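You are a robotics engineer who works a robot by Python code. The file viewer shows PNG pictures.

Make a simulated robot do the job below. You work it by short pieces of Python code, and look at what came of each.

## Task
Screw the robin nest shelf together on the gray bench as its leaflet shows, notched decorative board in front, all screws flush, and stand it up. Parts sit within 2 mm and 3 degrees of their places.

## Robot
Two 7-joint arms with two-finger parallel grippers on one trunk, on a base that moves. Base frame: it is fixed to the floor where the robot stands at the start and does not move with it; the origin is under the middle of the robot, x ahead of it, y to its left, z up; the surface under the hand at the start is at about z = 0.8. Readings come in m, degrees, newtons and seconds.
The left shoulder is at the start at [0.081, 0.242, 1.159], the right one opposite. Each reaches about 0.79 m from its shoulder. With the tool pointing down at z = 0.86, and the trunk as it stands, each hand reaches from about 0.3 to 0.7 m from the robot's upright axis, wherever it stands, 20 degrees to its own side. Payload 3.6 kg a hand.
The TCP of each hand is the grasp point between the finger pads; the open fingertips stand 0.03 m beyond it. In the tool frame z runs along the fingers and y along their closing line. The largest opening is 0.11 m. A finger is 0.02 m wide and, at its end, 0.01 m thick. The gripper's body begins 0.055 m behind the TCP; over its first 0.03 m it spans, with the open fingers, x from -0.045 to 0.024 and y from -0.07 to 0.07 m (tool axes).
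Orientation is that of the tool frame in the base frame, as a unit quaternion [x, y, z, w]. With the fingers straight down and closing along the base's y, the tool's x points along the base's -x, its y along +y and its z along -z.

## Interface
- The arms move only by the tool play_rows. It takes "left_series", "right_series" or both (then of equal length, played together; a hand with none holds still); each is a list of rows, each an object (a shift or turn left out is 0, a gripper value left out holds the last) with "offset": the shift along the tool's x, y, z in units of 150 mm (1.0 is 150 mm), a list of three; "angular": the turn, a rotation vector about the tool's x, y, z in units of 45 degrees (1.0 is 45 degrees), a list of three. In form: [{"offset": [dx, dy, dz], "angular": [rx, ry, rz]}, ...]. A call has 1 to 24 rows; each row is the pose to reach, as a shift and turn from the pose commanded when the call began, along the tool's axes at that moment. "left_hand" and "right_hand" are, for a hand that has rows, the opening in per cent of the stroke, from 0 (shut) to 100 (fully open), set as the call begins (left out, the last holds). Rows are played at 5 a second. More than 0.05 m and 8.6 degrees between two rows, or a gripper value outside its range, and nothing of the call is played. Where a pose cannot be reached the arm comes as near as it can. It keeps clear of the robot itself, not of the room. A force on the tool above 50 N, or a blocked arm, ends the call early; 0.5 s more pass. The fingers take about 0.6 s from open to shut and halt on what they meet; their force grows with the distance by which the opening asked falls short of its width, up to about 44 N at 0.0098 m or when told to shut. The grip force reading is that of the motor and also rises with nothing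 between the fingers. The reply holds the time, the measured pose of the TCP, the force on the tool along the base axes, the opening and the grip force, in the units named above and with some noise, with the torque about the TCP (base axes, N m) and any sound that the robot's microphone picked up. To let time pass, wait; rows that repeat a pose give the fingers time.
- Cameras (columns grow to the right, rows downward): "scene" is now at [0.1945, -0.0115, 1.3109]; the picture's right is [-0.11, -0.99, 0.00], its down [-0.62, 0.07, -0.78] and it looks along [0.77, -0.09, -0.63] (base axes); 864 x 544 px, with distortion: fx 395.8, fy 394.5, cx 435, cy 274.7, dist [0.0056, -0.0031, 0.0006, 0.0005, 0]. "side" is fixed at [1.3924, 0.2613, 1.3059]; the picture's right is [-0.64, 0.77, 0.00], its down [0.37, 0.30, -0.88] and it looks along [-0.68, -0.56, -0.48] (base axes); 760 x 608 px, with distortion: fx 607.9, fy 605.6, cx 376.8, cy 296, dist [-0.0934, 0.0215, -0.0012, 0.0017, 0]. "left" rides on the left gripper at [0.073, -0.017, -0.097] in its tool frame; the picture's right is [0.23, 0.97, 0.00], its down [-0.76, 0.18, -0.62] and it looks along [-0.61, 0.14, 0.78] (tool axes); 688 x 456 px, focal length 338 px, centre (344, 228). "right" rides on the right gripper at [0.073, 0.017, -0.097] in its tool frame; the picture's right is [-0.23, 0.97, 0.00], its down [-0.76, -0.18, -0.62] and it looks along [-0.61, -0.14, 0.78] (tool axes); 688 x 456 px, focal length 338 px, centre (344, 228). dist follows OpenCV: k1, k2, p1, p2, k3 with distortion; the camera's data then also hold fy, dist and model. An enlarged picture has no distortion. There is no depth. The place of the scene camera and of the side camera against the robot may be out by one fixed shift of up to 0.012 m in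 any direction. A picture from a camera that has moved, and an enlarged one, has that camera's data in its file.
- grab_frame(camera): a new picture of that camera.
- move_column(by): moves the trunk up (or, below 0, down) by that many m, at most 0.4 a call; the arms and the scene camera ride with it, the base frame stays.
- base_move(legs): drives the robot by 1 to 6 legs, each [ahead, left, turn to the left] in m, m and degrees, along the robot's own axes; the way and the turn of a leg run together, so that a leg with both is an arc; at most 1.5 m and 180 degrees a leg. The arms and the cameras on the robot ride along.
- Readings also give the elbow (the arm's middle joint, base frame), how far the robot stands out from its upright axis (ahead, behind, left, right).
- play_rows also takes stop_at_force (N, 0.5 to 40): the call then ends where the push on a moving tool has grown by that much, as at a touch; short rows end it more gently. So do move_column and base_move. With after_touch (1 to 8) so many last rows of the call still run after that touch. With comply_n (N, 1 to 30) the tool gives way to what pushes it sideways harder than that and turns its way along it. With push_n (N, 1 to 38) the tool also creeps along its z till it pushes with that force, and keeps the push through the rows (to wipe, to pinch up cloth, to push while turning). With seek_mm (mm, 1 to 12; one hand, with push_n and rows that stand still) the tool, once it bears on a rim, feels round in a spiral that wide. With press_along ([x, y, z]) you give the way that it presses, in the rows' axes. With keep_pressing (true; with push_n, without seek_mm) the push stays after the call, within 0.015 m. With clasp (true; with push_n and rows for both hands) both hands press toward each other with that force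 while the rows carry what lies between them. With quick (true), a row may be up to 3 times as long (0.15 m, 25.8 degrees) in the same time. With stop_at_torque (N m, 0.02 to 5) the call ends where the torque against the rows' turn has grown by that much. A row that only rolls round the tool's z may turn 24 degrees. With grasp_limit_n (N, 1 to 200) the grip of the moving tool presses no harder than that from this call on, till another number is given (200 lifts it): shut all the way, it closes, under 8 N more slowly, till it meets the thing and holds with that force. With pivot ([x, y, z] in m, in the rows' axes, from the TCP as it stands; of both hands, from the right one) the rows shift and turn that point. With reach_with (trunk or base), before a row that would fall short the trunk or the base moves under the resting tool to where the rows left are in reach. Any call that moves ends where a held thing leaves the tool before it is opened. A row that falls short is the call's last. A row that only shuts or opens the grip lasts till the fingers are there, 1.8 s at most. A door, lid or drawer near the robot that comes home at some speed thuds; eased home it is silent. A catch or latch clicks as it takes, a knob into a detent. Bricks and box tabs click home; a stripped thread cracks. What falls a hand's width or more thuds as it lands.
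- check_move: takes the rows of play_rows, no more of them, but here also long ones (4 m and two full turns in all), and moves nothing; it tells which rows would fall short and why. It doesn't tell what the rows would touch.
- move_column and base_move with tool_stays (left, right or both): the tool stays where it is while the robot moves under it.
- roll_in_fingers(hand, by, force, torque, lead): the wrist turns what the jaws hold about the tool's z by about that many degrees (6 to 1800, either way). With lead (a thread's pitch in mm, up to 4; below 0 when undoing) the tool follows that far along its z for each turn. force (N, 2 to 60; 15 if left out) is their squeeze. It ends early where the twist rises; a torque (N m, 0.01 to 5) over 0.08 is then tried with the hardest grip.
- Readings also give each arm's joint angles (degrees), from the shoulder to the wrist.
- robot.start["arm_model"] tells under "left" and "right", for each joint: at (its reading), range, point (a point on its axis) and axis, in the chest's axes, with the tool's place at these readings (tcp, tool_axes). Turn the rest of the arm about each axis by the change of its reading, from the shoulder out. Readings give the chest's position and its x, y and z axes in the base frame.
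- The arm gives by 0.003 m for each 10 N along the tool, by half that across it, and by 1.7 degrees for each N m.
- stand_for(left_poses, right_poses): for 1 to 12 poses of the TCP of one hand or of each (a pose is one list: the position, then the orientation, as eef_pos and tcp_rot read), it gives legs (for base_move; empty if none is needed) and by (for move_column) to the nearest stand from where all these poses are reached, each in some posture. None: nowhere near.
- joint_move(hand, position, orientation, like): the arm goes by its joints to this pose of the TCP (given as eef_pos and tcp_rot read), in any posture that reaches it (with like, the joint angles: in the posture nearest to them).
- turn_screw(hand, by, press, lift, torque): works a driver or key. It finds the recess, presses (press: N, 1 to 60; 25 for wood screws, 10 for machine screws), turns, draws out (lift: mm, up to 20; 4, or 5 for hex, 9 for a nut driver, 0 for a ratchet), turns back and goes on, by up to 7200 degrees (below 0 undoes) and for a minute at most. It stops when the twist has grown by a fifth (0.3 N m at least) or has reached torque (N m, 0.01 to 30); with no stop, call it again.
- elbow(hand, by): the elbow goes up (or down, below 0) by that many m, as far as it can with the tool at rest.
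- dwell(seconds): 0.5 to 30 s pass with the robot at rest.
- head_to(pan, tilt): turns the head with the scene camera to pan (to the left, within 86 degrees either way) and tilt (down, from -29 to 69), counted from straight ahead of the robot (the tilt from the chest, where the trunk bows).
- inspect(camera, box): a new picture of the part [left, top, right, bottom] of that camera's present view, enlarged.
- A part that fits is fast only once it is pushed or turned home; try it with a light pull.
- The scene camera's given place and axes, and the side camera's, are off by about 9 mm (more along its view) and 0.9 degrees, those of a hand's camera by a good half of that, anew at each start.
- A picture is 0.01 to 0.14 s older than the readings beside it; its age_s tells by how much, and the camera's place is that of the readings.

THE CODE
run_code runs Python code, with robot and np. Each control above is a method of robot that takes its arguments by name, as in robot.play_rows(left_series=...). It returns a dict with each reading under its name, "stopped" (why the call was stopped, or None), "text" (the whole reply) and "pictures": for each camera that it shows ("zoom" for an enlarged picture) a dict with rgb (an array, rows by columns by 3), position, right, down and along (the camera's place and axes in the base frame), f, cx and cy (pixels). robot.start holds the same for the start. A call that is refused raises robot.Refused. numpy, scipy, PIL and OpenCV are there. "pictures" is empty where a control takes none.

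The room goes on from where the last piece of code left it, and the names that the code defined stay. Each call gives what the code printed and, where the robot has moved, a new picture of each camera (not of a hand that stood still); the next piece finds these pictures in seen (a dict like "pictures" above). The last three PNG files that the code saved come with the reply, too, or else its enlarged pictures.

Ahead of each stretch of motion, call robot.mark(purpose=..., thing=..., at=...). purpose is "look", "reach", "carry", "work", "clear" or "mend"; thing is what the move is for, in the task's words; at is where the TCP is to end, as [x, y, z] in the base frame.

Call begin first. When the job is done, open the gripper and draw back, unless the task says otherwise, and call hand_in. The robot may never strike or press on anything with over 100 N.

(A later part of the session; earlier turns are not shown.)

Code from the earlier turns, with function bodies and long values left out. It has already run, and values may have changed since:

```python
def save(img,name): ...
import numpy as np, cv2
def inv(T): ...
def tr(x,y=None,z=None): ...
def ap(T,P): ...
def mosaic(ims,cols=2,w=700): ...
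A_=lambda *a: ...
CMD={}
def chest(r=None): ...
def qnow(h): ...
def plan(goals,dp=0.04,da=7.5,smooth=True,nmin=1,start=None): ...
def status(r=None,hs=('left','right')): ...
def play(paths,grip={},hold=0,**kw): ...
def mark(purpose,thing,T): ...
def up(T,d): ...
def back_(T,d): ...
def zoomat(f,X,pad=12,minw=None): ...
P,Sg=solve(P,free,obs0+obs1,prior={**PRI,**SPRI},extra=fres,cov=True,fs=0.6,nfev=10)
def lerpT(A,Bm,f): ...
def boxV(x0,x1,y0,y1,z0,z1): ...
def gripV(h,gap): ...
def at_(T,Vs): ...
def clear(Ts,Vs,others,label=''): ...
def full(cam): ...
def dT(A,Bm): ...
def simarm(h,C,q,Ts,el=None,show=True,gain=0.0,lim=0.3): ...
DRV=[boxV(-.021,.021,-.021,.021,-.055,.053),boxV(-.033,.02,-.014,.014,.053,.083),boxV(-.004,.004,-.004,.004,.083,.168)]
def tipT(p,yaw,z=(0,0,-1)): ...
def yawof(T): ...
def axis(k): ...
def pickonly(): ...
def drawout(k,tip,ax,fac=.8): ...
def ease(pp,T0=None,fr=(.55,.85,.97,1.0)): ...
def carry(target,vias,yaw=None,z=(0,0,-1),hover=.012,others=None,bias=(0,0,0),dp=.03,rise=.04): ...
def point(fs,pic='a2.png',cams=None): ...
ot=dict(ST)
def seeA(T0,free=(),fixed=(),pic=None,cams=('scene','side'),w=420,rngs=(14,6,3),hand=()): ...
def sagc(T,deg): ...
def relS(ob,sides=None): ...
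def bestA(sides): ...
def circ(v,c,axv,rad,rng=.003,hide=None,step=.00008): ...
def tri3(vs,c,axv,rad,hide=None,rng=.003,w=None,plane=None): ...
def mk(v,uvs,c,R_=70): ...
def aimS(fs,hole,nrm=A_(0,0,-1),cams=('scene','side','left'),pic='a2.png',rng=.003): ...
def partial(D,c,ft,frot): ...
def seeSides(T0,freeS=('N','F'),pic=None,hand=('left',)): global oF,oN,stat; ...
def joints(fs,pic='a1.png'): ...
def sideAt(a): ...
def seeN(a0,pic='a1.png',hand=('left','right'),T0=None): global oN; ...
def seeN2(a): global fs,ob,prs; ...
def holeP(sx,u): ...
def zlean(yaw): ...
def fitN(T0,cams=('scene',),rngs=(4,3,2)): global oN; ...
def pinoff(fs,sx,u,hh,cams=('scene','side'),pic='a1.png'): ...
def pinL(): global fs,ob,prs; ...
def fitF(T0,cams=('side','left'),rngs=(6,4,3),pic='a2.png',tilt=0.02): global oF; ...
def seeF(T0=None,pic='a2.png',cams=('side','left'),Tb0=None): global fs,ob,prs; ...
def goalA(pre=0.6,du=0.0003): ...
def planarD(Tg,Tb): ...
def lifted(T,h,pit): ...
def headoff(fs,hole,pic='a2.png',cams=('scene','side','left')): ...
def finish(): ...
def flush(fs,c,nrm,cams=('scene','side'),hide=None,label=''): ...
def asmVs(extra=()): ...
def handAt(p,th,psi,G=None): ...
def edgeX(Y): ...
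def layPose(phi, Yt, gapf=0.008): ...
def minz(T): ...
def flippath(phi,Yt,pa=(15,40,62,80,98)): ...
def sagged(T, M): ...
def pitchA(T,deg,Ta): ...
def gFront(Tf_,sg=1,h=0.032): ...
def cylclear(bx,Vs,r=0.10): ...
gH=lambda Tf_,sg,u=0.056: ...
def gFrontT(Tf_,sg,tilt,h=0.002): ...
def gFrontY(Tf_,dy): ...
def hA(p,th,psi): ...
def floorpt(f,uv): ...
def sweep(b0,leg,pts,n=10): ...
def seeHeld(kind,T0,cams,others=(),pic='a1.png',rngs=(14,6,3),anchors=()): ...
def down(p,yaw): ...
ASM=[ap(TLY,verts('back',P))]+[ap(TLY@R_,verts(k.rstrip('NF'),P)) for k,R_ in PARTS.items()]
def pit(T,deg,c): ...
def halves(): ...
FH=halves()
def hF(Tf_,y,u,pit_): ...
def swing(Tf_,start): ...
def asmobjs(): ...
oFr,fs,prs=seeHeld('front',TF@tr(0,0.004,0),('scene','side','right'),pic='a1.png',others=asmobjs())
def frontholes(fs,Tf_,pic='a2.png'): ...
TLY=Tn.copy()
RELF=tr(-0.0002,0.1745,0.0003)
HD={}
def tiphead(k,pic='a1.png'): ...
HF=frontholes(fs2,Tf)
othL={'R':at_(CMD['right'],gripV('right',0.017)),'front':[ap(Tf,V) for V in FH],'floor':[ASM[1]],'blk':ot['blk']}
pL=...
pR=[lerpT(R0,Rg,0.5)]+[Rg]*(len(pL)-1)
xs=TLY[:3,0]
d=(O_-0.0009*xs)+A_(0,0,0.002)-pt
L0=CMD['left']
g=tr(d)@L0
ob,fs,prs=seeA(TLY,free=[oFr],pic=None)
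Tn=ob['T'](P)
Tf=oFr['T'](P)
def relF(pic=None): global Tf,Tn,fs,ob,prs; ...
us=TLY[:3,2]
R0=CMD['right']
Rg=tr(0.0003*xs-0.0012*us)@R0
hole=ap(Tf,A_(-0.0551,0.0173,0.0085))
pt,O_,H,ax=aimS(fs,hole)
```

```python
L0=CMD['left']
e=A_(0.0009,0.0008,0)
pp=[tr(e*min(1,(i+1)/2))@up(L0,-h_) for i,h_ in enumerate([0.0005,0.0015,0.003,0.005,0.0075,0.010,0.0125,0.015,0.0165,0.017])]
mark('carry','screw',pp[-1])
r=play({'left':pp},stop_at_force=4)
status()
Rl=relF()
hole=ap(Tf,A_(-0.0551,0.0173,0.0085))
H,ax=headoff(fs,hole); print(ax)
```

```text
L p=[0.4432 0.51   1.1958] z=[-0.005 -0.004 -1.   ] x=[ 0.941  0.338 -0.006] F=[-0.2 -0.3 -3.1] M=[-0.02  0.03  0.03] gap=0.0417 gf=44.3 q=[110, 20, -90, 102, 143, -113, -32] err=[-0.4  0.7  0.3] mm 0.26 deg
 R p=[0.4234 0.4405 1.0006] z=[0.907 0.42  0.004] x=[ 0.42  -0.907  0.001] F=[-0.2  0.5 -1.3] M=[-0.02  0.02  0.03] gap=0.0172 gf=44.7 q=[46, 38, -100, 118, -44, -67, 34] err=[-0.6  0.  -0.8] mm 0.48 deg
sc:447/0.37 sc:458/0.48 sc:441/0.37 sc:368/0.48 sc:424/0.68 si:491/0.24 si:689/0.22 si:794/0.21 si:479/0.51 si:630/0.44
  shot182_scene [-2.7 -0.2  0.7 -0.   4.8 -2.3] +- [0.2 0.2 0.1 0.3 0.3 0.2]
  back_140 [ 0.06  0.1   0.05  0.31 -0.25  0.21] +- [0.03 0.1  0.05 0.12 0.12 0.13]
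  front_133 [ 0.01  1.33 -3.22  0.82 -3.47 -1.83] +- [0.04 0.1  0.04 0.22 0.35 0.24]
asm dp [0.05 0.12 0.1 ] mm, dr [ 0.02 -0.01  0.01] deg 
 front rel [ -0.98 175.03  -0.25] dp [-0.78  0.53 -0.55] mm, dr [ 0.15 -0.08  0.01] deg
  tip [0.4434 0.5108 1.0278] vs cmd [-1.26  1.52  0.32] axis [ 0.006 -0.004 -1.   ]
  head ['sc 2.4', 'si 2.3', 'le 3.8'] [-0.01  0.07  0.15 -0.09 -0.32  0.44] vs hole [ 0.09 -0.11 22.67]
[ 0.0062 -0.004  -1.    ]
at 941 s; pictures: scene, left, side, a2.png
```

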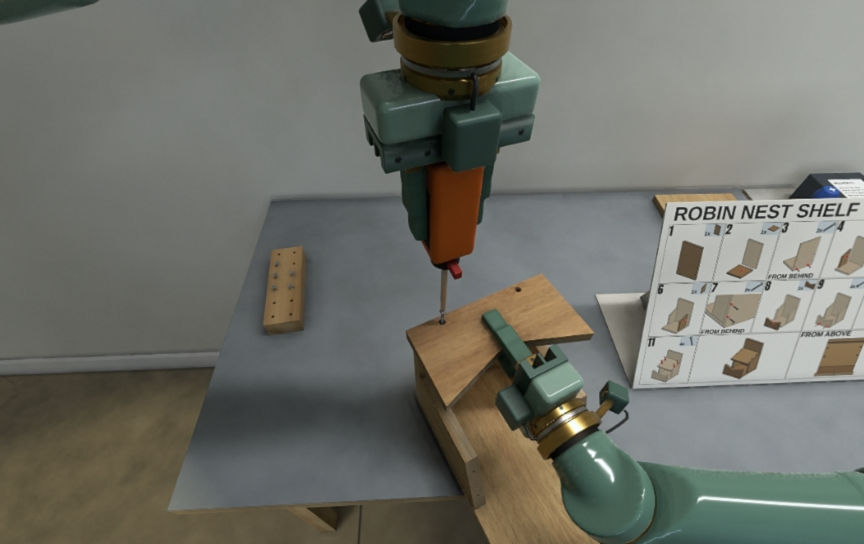

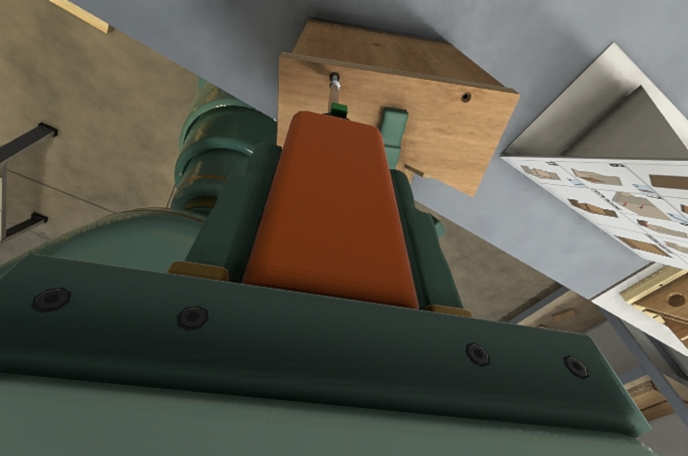

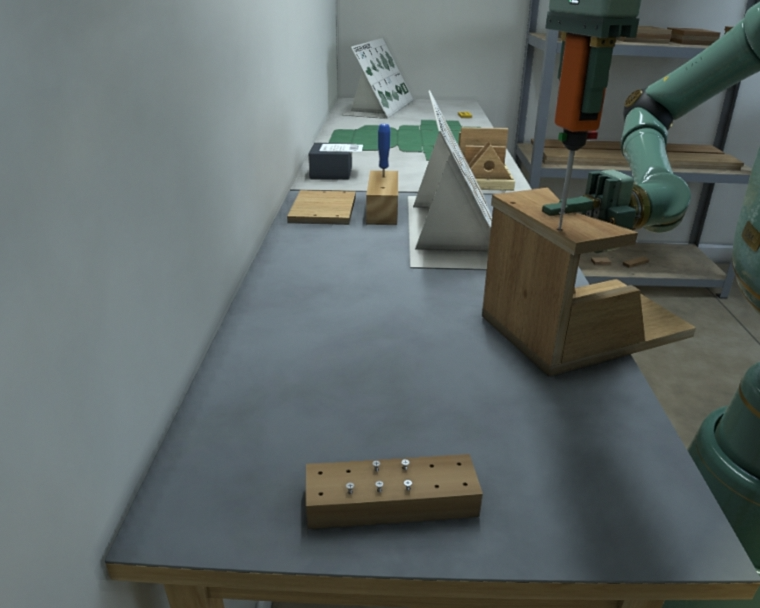

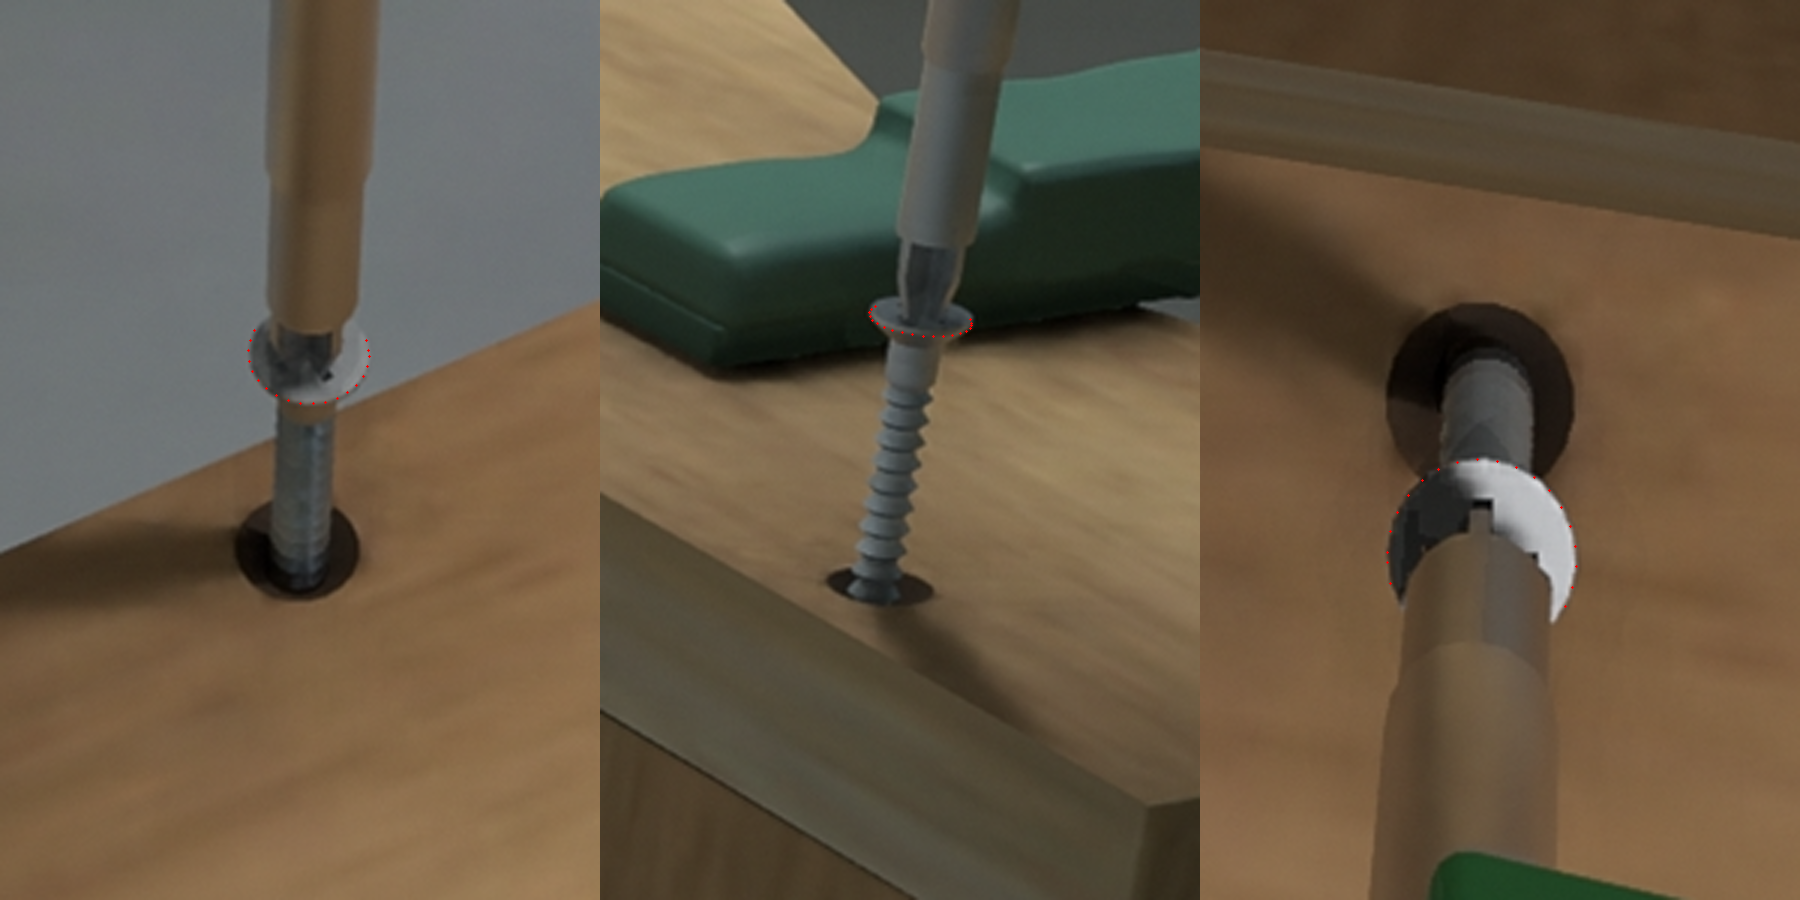

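```python
L0=CMD['left']
e=A_(-0.0001,-0.0004,0)
pp=[tr(e)@up(L0,-(h_+0.5)/1000) for h_ in (2,4,7.5,10.5,11.7,11.7,11.7,8,5.5,5.5)]
mark('work','screw',pp[-1])
r=play({'left':pp})
print(r['text'][-300:])
status()
Rl=relF()
hole=ap(Tf,A_(-0.0551,0.0173,0.0085))
H,ax=headoff(fs,hole); print(ax)
```

```text
0.0, -240.0]
trunk travel left (down, up): [-0.4, 0.363]
robot x, y, heading: [0.448, 0.2921, -61.5]
stands out: [0.485, 0.306, 0.375, 0.477]
chest position: [0.458, 0.2713, 1.2859]
chest axes: [[0.4776, -0.8755, -0.0736], [0.8779, 0.4789, 0.0], [0.0352, -0.0646, 0.9973]]
head pan, tilt: [7.9, 50.0]
 L p=[0.4431 0.51   1.1909] z=[-0.005 -0.004 -1.   ] x=[ 0.941  0.338 -0.006] F=[ 0.8  1.  -3.5] M=[-0.   -0.02  0.03] gap=0.0417 gf=43.2 q=[109, 20, -90, 103, 142, -112, -32] err=[-0.4  1.1  1.4] mm 0.26 deg
 R p=[0.4236 0.4407 1.0007] z=[0.907 0.42  0.004] x=[ 0.42  -0.907  0.001] F=[ 0.1 -0.1 -1.2] M=[-0.01 -0.01  0.03] gap=0.0172 gf=43.3 q=[46, 38, -100, 118, -44, -67, 34] err=[-0.5  0.2 -0.7] mm 0.48 deg
sc:441/0.38 sc:456/0.48 sc:442/0.39 sc:367/0.47 sc:421/0.70 si:492/0.22 si:690/0.22 si:799/0.20 si:472/0.47 si:630/0.41
  shot184_scene [-2.4 -0.1  0.6 -0.1  4.6 -2.2] +- [0.2 0.2 0.1 0.3 0.3 0.2]
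  back_141 [ 0.01 -0.05 -0.04  0.25 -0.07  0.28] +- [0.03 0.1  0.05 0.12 0.12 0.13]
  front_133 [ 0.06  1.26 -3.3   0.71 -3.4  -1.59] +- [0.04 0.1  0.04 0.22 0.35 0.24]
asm dp [-0.01 -0.02 -0.01] mm, dr [ 0.01 -0.    0.02] deg 
 front rel [ -1.02 175.06  -0.34] dp [-0.82  0.56 -0.64] mm, dr [ 0.15 -0.07  0.01] deg
  tip [0.443  0.5102 1.0229] vs cmd [-1.51  1.27  1.42] axis [ 0.008 -0.002 -1.   ]
  head ['sc 2.6', 'si 1.8', 'le 4.0'] [-0.06  0.14  0.3  -0.18 -0.71  0.83] vs hole [-0.33 -0.71 16.09]
[ 0.0079 -0.0021 -1.    ]
at 944 s; pictures: scene, left, side, a2.png
```

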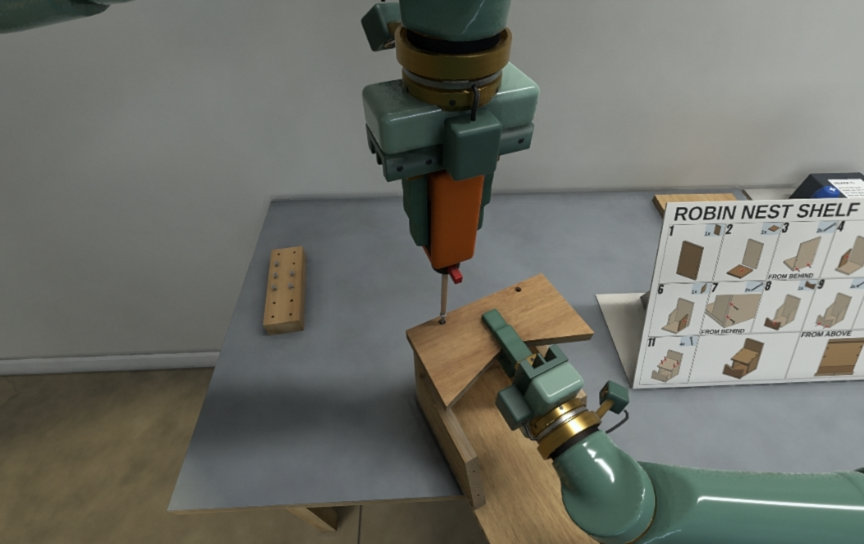

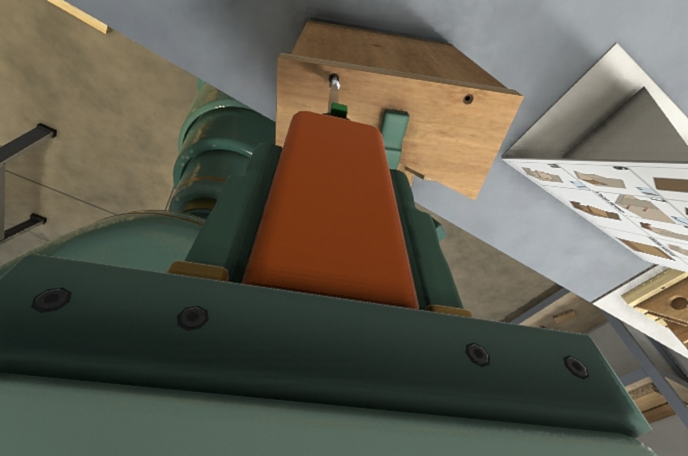

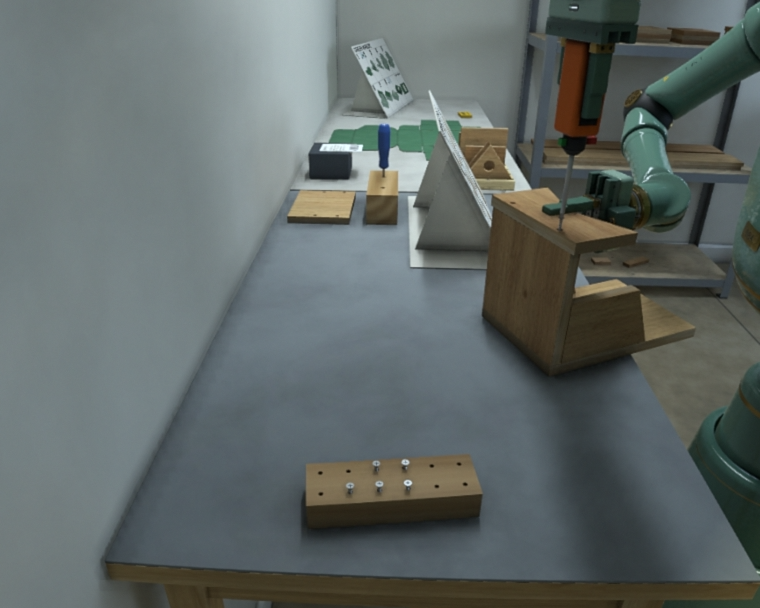

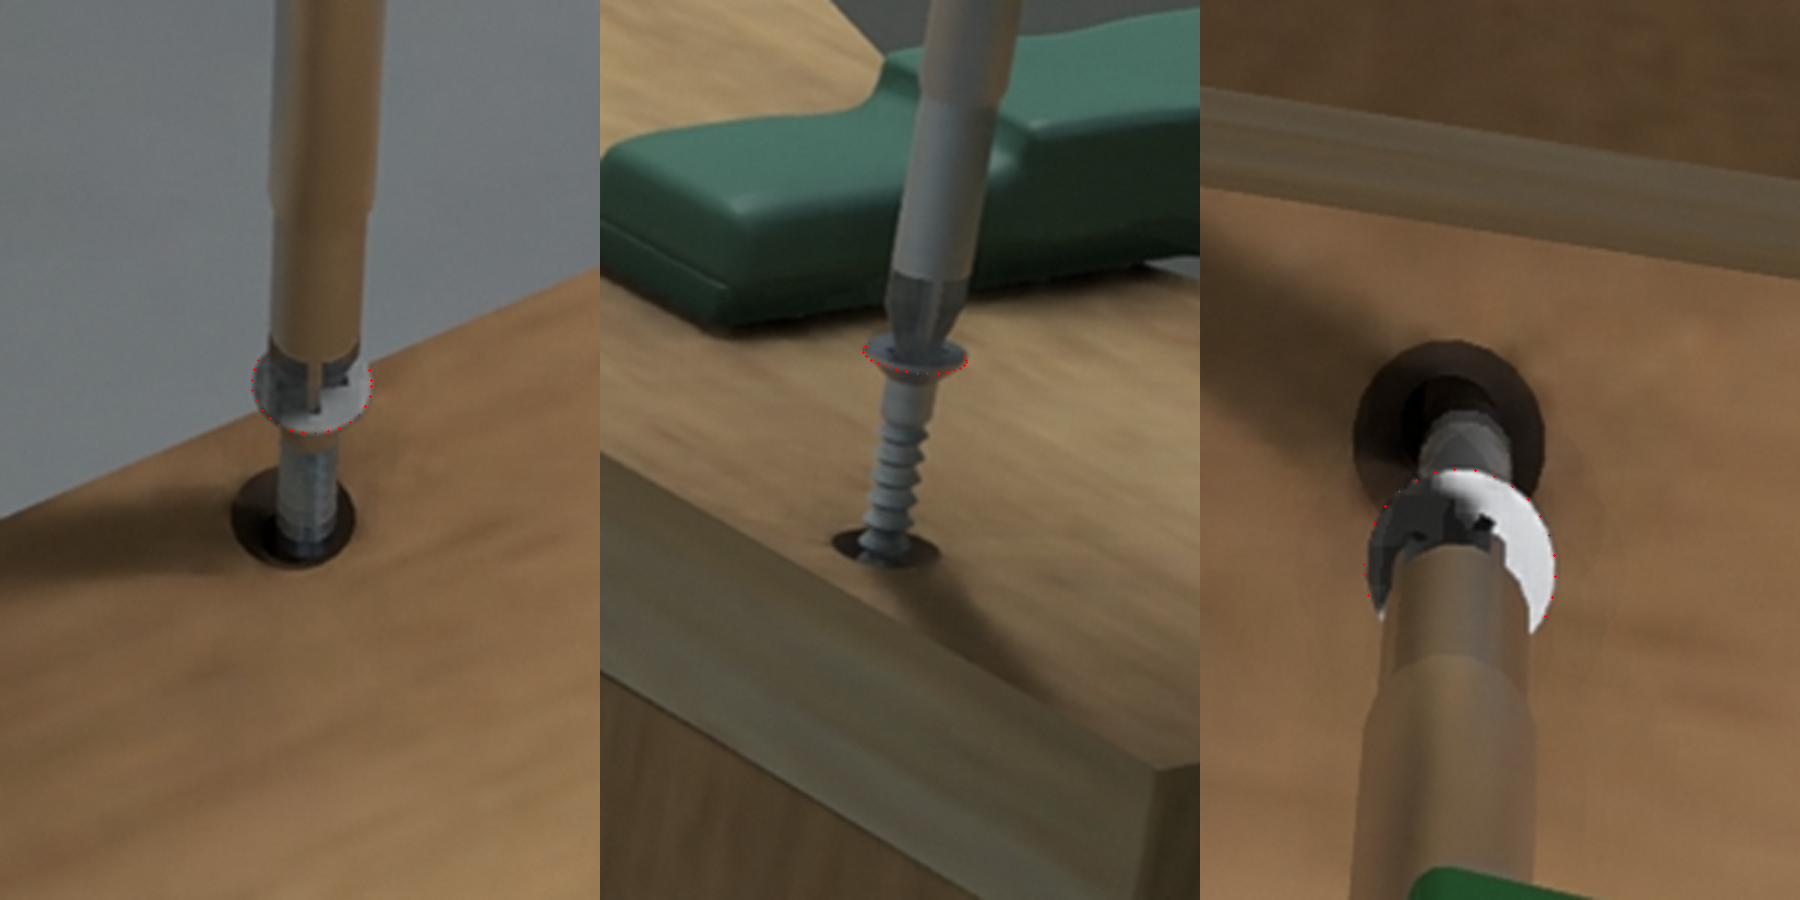

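```python
def toscrew(k,vias,bias=(0.0027,-0.0011,-0.0005),yaw=30,first=(0.002,0.005,0.010,0.02),others=None,zz=None):
    L0=CMD['left']; y0=yawof(L0)
    z0=L0[:3,2]
    pre=[back_(L0,h_) for h_ in first]
    zz=zlean(yaw) if zz is None else zz
    g=tipT(HD[k]+A_(0,0,0.0055)+np.array(bias),yaw,zz)
    n=len(vias)
    w=[back_(L0,0.045)]+[tipT(p,y0+(yaw-y0)*(i+1)/n,z0*(1-(i+1)/n)+zz*(i+1)/n) for i,p in enumerate(vias)]+[up(g,0.03),g]
    pl=pre+ease(plan({'left':w},dp=0.04,start={'left':pre[-1]})['left'])
    if others: clear(pl[len(first)+1:],gripV('left',0.042)+DRV,others)
    simarm('left',chest(),qnow('left'),pl)
    return pl
k=(2,0)
pL=toscrew(k,[A_(0.50,0.60,1.07),A_(0.60,0.73,0.97)],others=othL)
mark('reach','screw',pL[-1])
r=play({'left':pL})
status()
tip,ax,H=tiphead(k)
Rl=relF()
hole=ap(Tf,A_(-0.0551,0.0173,0.0085))
save(mosaic([zoomat(fs[n_],np.array([hole,hole+A_(0,0,0.02)]),10)['rgb'] for n_ in ('scene','side')],2,600),'a2.png')
```

```text
clear  14 {'R': '103@0', 'front': '69@0', 'floor': '86@0', 'blk': '3@13'}
L err 0.000 end [82, 43, -84, 68, 115, -102, -83] min [82, 20, -91, 68, 115, -122, -83] max [115, 45, -84, 102, 150, -102, -32] elbow [0.39 0.91 1.23] wrist [0.64 0.77 1.2 ]
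 L p=[0.6416 0.7725 1.0148] z=[-0.008 -0.007 -1.   ] x=[ 0.867  0.499 -0.01 ] F=[ 0.7 -0.1 -3.8] M=[-0.01 -0.04  0.05] gap=0.0417 gf=43.9 q=[80, 43, -81, 69, 114, -104, -83] err=[-0.2  0.   1.5] mm 0.28 deg
 R p=[0.4235 0.4408 1.0006] z=[0.908 0.42  0.002] x=[ 0.42  -0.908  0.003] F=[ 0.4 -0.1 -1.1] M=[-0.01  0.04  0.  ] gap=0.0172 gf=44.3 q=[46, 38, -100, 118, -44, -67, 34] err=[-0.6  0.3 -0.8] mm 0.35 deg
  tip [0.64   0.7747 0.8468] vs cmd [-1.84  2.62  1.48] axis [ 0.     0.001 -1.   ]
['sc 1.9', 'si 3.2', 'le 1.5'] [ 0.09 -0.09  0.22  0.32 -0.53 -0.07 -0.33] tip-head [0.8  0.47 5.81]
sc:441/0.37 sc:455/0.46 sc:448/0.39 sc:357/0.46 sc:412/0.71 si:493/0.22 si:692/0.19 si:796/0.19 si:477/0.45 si:622/0.39
  shot186_scene [-2.4 -0.3  0.6 -0.5  4.5 -2.3] +- [0.2 0.2 0.1 0.3 0.3 0.2]
  back_142 [-0.   -0.05 -0.05  0.18  0.15  0.25] +- [0.03 0.1  0.05 0.12 0.12 0.13]
  front_133 [ 0.09  1.37 -3.31  0.38 -3.34 -1.74] +- [0.04 0.1  0.04 0.21 0.35 0.24]
asm dp [-0.02 -0.02 -0.05] mm, dr [0.01 0.01 0.01] deg 
 front rel [ -1.1  175.09  -0.38] dp [-0.9   0.59 -0.68] mm, dr [ 0.15 -0.07  0.03] deg
at 948 s; pictures: scene, left, side, a2.png
```

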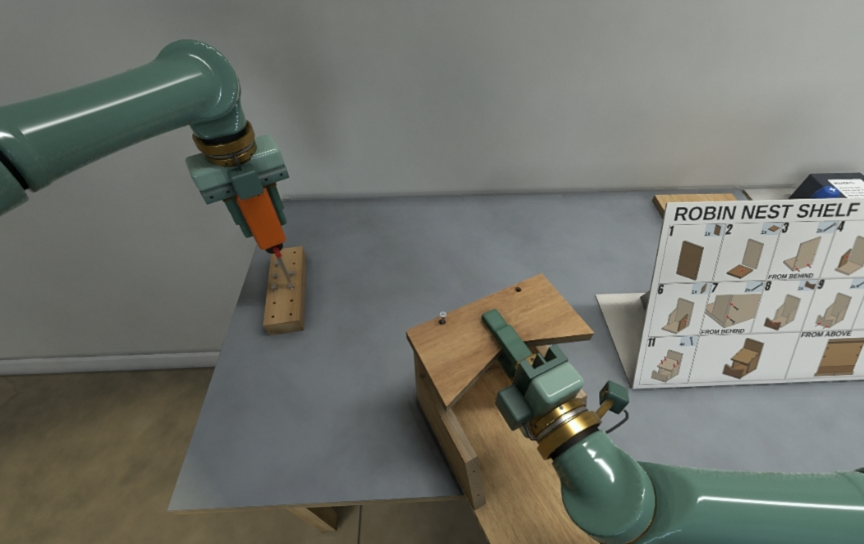

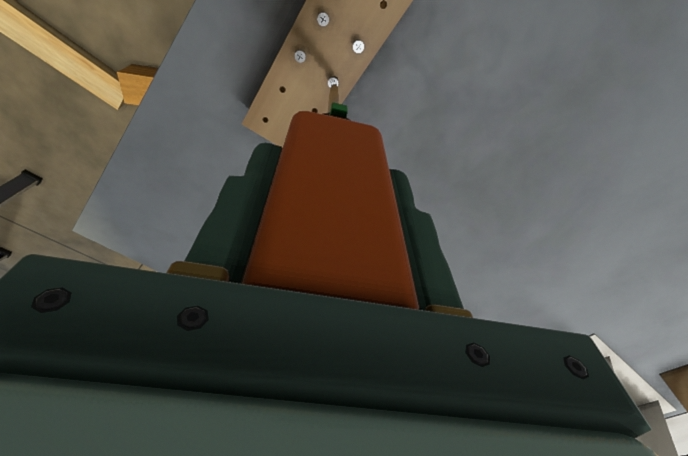

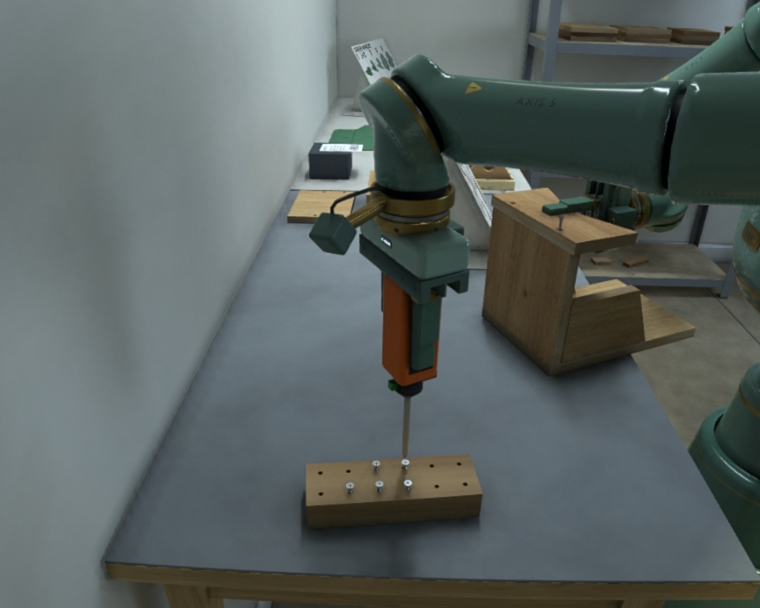

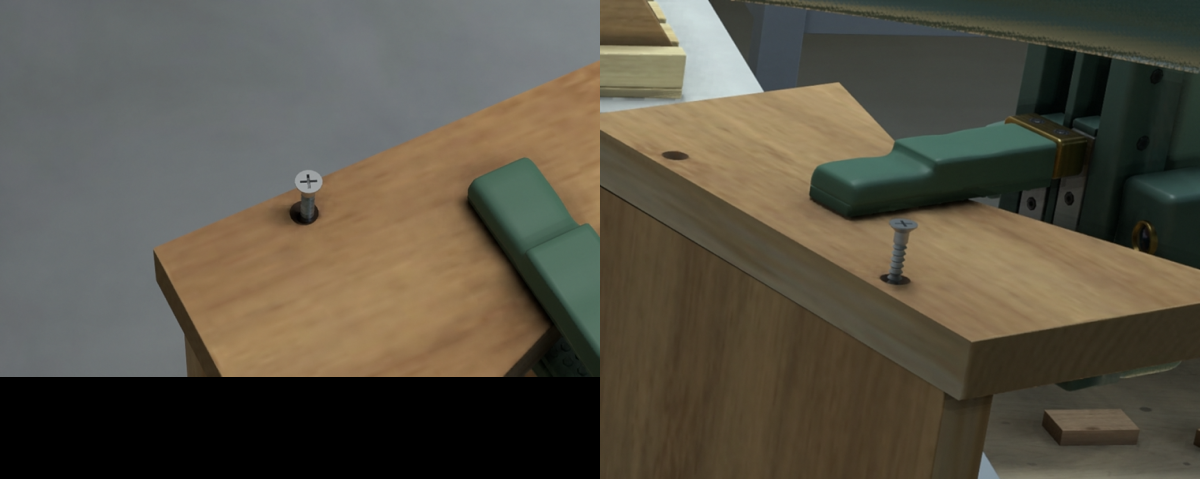

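```python
def afterpick(k):
    fs={n_:full(n_) for n_ in ('scene','side','left')}
    pt,tip,ax,vs=point(fs,pic=None)
    print(pt,tip,ax,axis(k))
    save(mosaic([zoomat(fs[n_],np.array([tip,pt]),10)['rgb'] for n_ in ('scene','side','left')],3,600),'a1.png')
    return pt,tip,ax
pickonly()
pt,tip,ax=afterpick(k)
```

```text
> left_mean force: [0.05, 0.02, -3.32]
  > right_mean force: [-0.01, -0.18, -1.15]
  > turned: 0.0
took 39.6 s, turned 66.0
 L p=[0.6407 0.7737 1.0281] z=[-0.008 -0.006 -1.   ] x=[-0.103  0.995 -0.005] F=[ 0.1 -1.  -3.9] M=[0.01 0.01 0.01] gap=0.0417 gf=44.0 q=[84, 44, -86, 70, 117, -103, -16] err=[0. 0. 0.] mm 0.00 deg
  tip [0.6394 0.7726 0.8601] vs cmd [-0.07 -2.23  0.01] axis [-0.014  0.004 -1.   ]
  screw ['scene 0.30 q1.3', 'side -1.00 q2.1', 'left -0.20 q2.7']
[0.639  0.7726 0.8248] [0.6394 0.7726 0.8601] [-0.0117 -0.0001 -1.    ] [0.6403 0.7724 0.8411]
at 987 s; pictures: scene, left, side, a1.png
```

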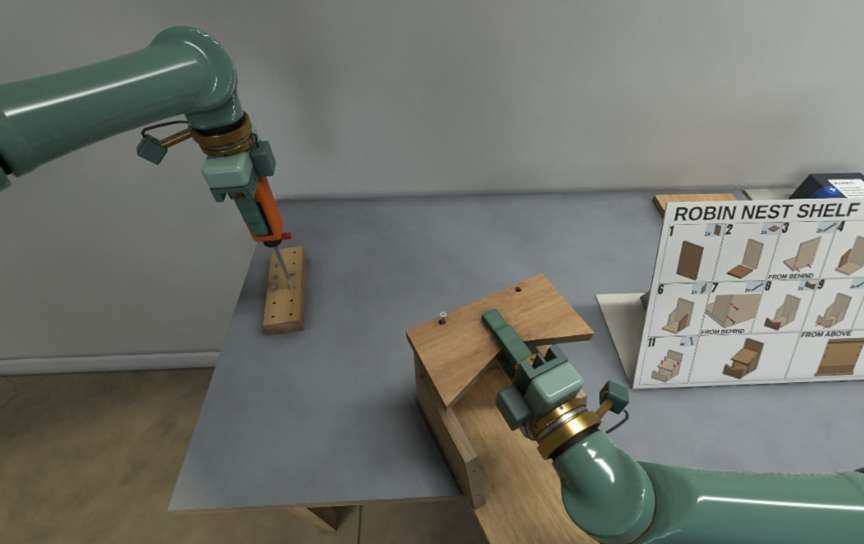

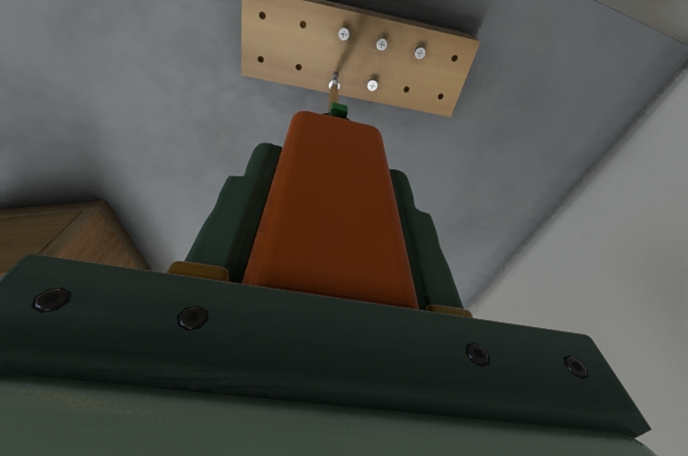

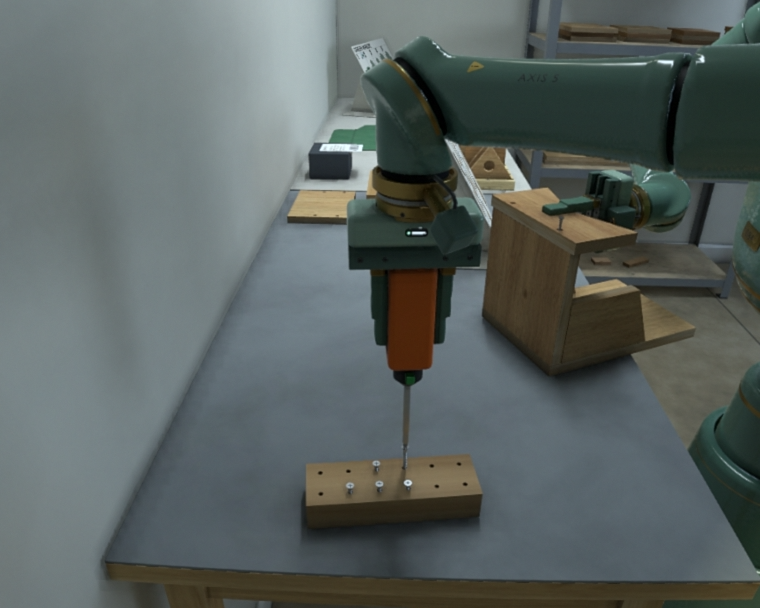

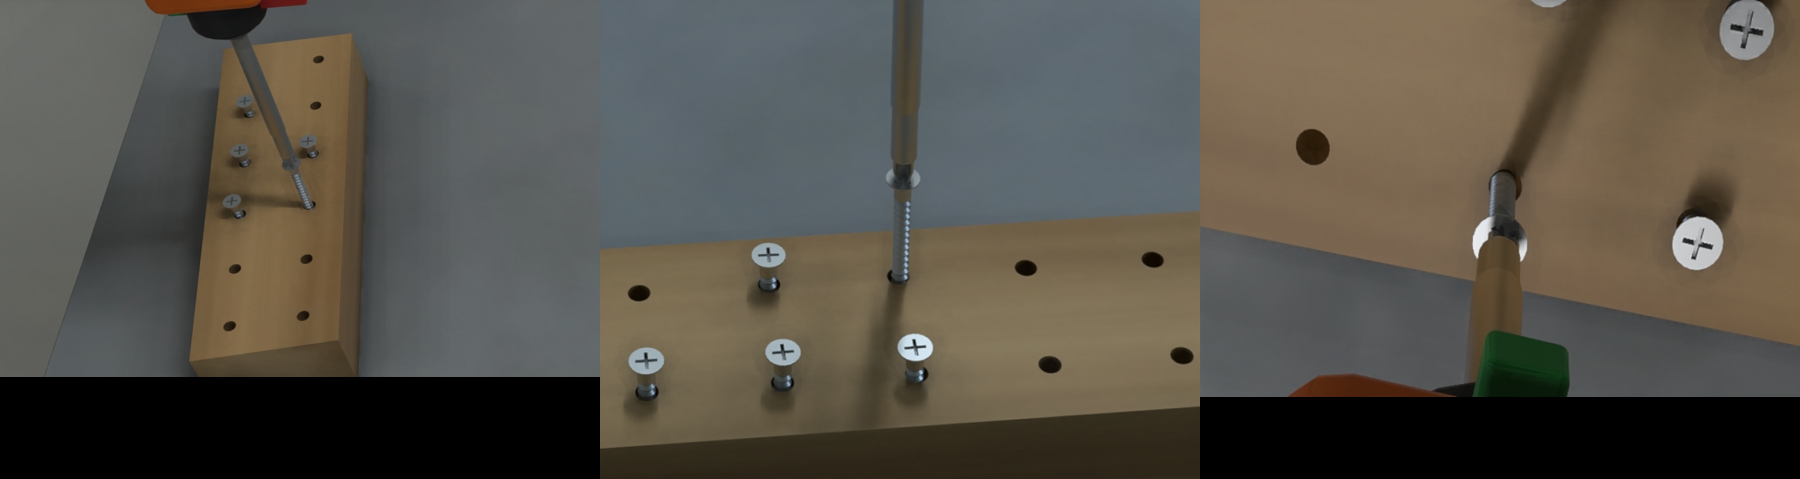

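```python
drawout(k,tip,ax,fac=0.5)
fs={n_:full(n_) for n_ in ('scene','side','left')}
pt,tip,ax,vs=point(fs,pic='a1.png')
Rl=relF()
hole=ap(Tf,A_(0.0549,0.0173,0.0085))
pin=ap(Tf,A_(-0.055,0.0173,0.0085))
othL['pin']=[boxV(pin[0]-.004,pin[0]+.004,pin[1]-.004,pin[1]+.004,pin[2],pin[2]+0.017)]
pL=carry(hole+A_(-0.0001,-0.0004,0),[A_(0.625,0.74,1.0),A_(0.56,0.58,1.09),A_(0.498,0.43,1.088)],yaw=30,z=zlean(30)*0.3+A_(0,0,-0.7),hover=0.005,others=othL,bias=(0.0015,-0.0015,0),rise=0.03)
qb,_=simarm('left',chest(),qnow('left'),pL)
```

```text
centre by [ 0.62 -0.12  0.  ]
  tip [0.641  0.7715 0.8901] vs cmd [ 0.93 -3.26 -0.  ] axis [-0.021 -0.007 -1.   ]
  screw ['scene -0.50 q1.2', 'side -0.86 q2.4', 'left -0.64 q4.7']
sc:433/0.37 sc:453/0.46 sc:452/0.39 sc:369/0.49 sc:409/0.71 si:496/0.21 si:692/0.20 si:800/0.20 si:483/0.45 si:634/0.39
  shot186_scene [-2.3 -0.2  0.6 -0.2  4.4 -2.2] +- [0.2 0.2 0.1 0.3 0.3 0.2]
  back_143 [ 0.01 -0.04 -0.03  0.17  0.03  0.2 ] +- [0.03 0.1  0.05 0.12 0.12 0.13]
  front_133 [ 0.05  1.37 -3.31  0.45 -3.48 -1.79] +- [0.04 0.1  0.04 0.21 0.35 0.24]
asm dp [-0.   -0.02 -0.03] mm, dr [0.01 0.   0.01] deg 
 front rel [ -1.11 175.07  -0.36] dp [-0.91  0.57 -0.66] mm, dr [ 0.16 -0.07  0.03] deg
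clear screw 22 {'R': '41@18', 'front': '7@21', 'floor': '17@21', 'blk': '18@0', 'pin': '74@15'}
clear  22 {'R': '51@21', 'front': '42@21', 'floor': '59@21', 'blk': '60@0', 'pin': '95@15'}
L err 0.000 end [105, -1, -82, 70, 142, -126, -24] min [89, -1, -88, 69, 122, -130, -25] max [112, 44, -82, 79, 151, -109, -12] elbow [0.42 0.68 1.35] wrist [0.49 0.41 1.41]
at 989 s; pictures: scene, left, side
```

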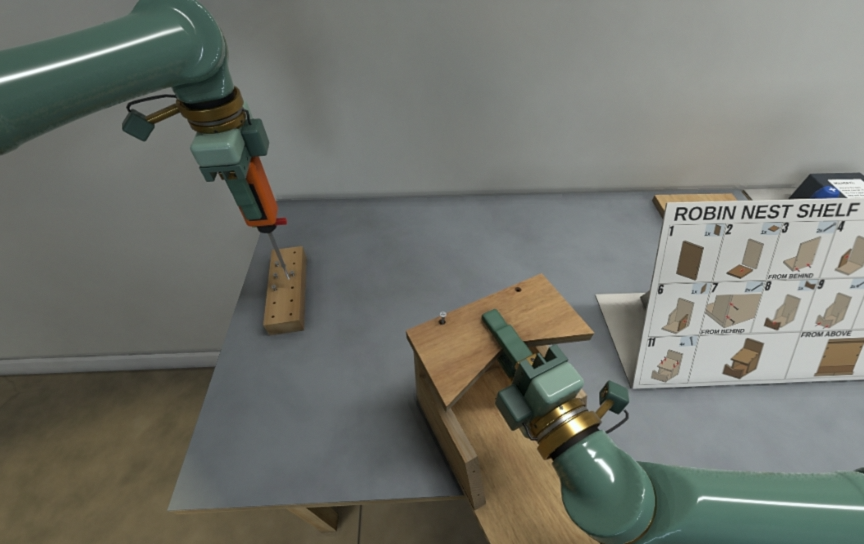

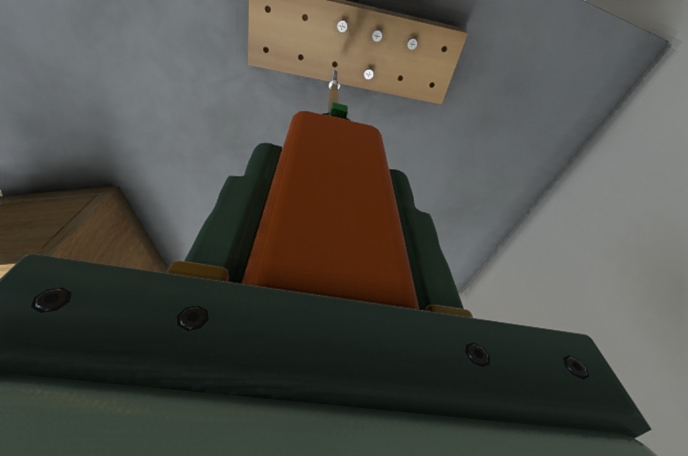

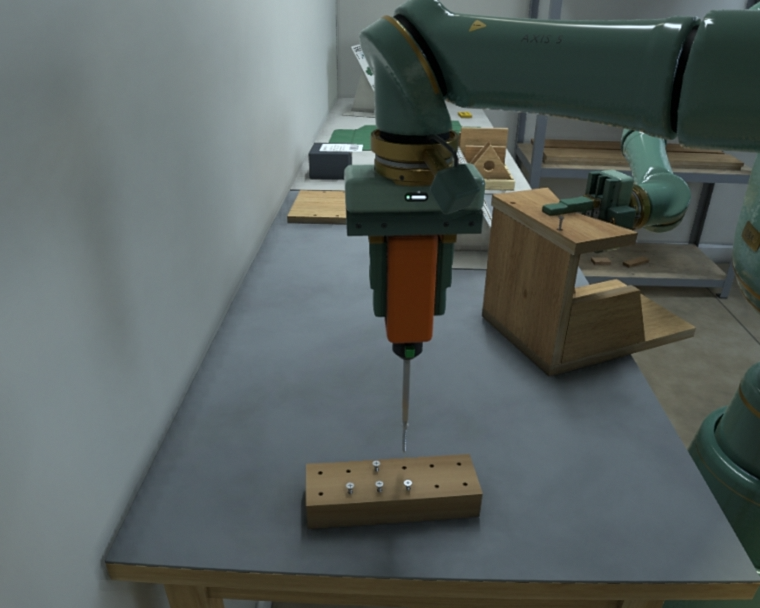

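```python
mark('carry','screw',pL[-1])
r=play({'left':pL})
status()
Rl=relF()
hole=ap(Tf,A_(0.0549,0.0173,0.0085))
pt,O_,H,ax=aimS(fs,hole); print('pt-hole',(pt-O_)*1000,'ax',ax)
```

```text
L p=[0.4906 0.4075 1.2152] z=[-0.006  0.    -1.   ] x=[ 0.867  0.499 -0.005] F=[-0.7  0.6 -3.8] M=[-0.01  0.02  0.01] gap=0.0417 gf=43.7 q=[105, -1, -82, 69, 142, -126, -25] err=[ 1.4 -1.4 -1. ] mm 0.20 deg
 R p=[0.4234 0.4407 1.0006] z=[0.908 0.42  0.002] x=[ 0.42  -0.908  0.003] F=[-0.6 -0.3 -0.9] M=[ 0.02 -0.02  0.  ] gap=0.0172 gf=44.6 q=[46, 38, -100, 118, -44, -67, 34] err=[-0.7  0.2 -0.8] mm 0.35 deg
sc:432/0.33 sc:462/0.47 sc:447/0.37 sc:356/0.47 sc:393/0.66 si:471/0.26 si:685/0.23 si:778/0.22 si:457/0.49 si:626/0.42
  shot179_scene [-2.7 -0.   0.7  0.2  5.1 -2.1] +- [0.2 0.2 0.1 0.3 0.3 0.2]
  back_144 [ 0.05  0.05  0.03  0.33 -0.21  0.24] +- [0.03 0.1  0.05 0.12 0.12 0.13]
  front_133 [-0.01  1.33 -3.25  0.65 -3.33 -1.98] +- [0.04 0.1  0.04 0.21 0.36 0.24]
asm dp [0.04 0.08 0.08] mm, dr [ 0.02 -0.01  0.01] deg 
 front rel [ -1.02 175.02  -0.25] dp [-0.82  0.52 -0.55] mm, dr [ 0.14 -0.09  0.02] deg
  tip [0.4903 0.4082 1.0472] vs cmd [-0.41 -1.18 -0.99] axis [ 0.008  0.004 -1.   ]
  head ['sc 2.6', 'si 2.4', 'le 4.6'] [ 0.13 -0.05  0.26 -0.05 -0.25  0.72] vs shaft [-0.21 -0.03 -0.13] 
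  hole ['sc 2.6', 'si 2.7', 'le 2.8'] [ 0.1   0.13  0.14 -0.1  -0.3   0.67 -0.1 ] vs model [-0.07 -0.05  0.2 ]
pt-hole [ 1.343  -2.7158  3.6342] ax [ 0.0077  0.0054 -1.    ]
at 994 s; pictures: scene, left, side, a2.png
```

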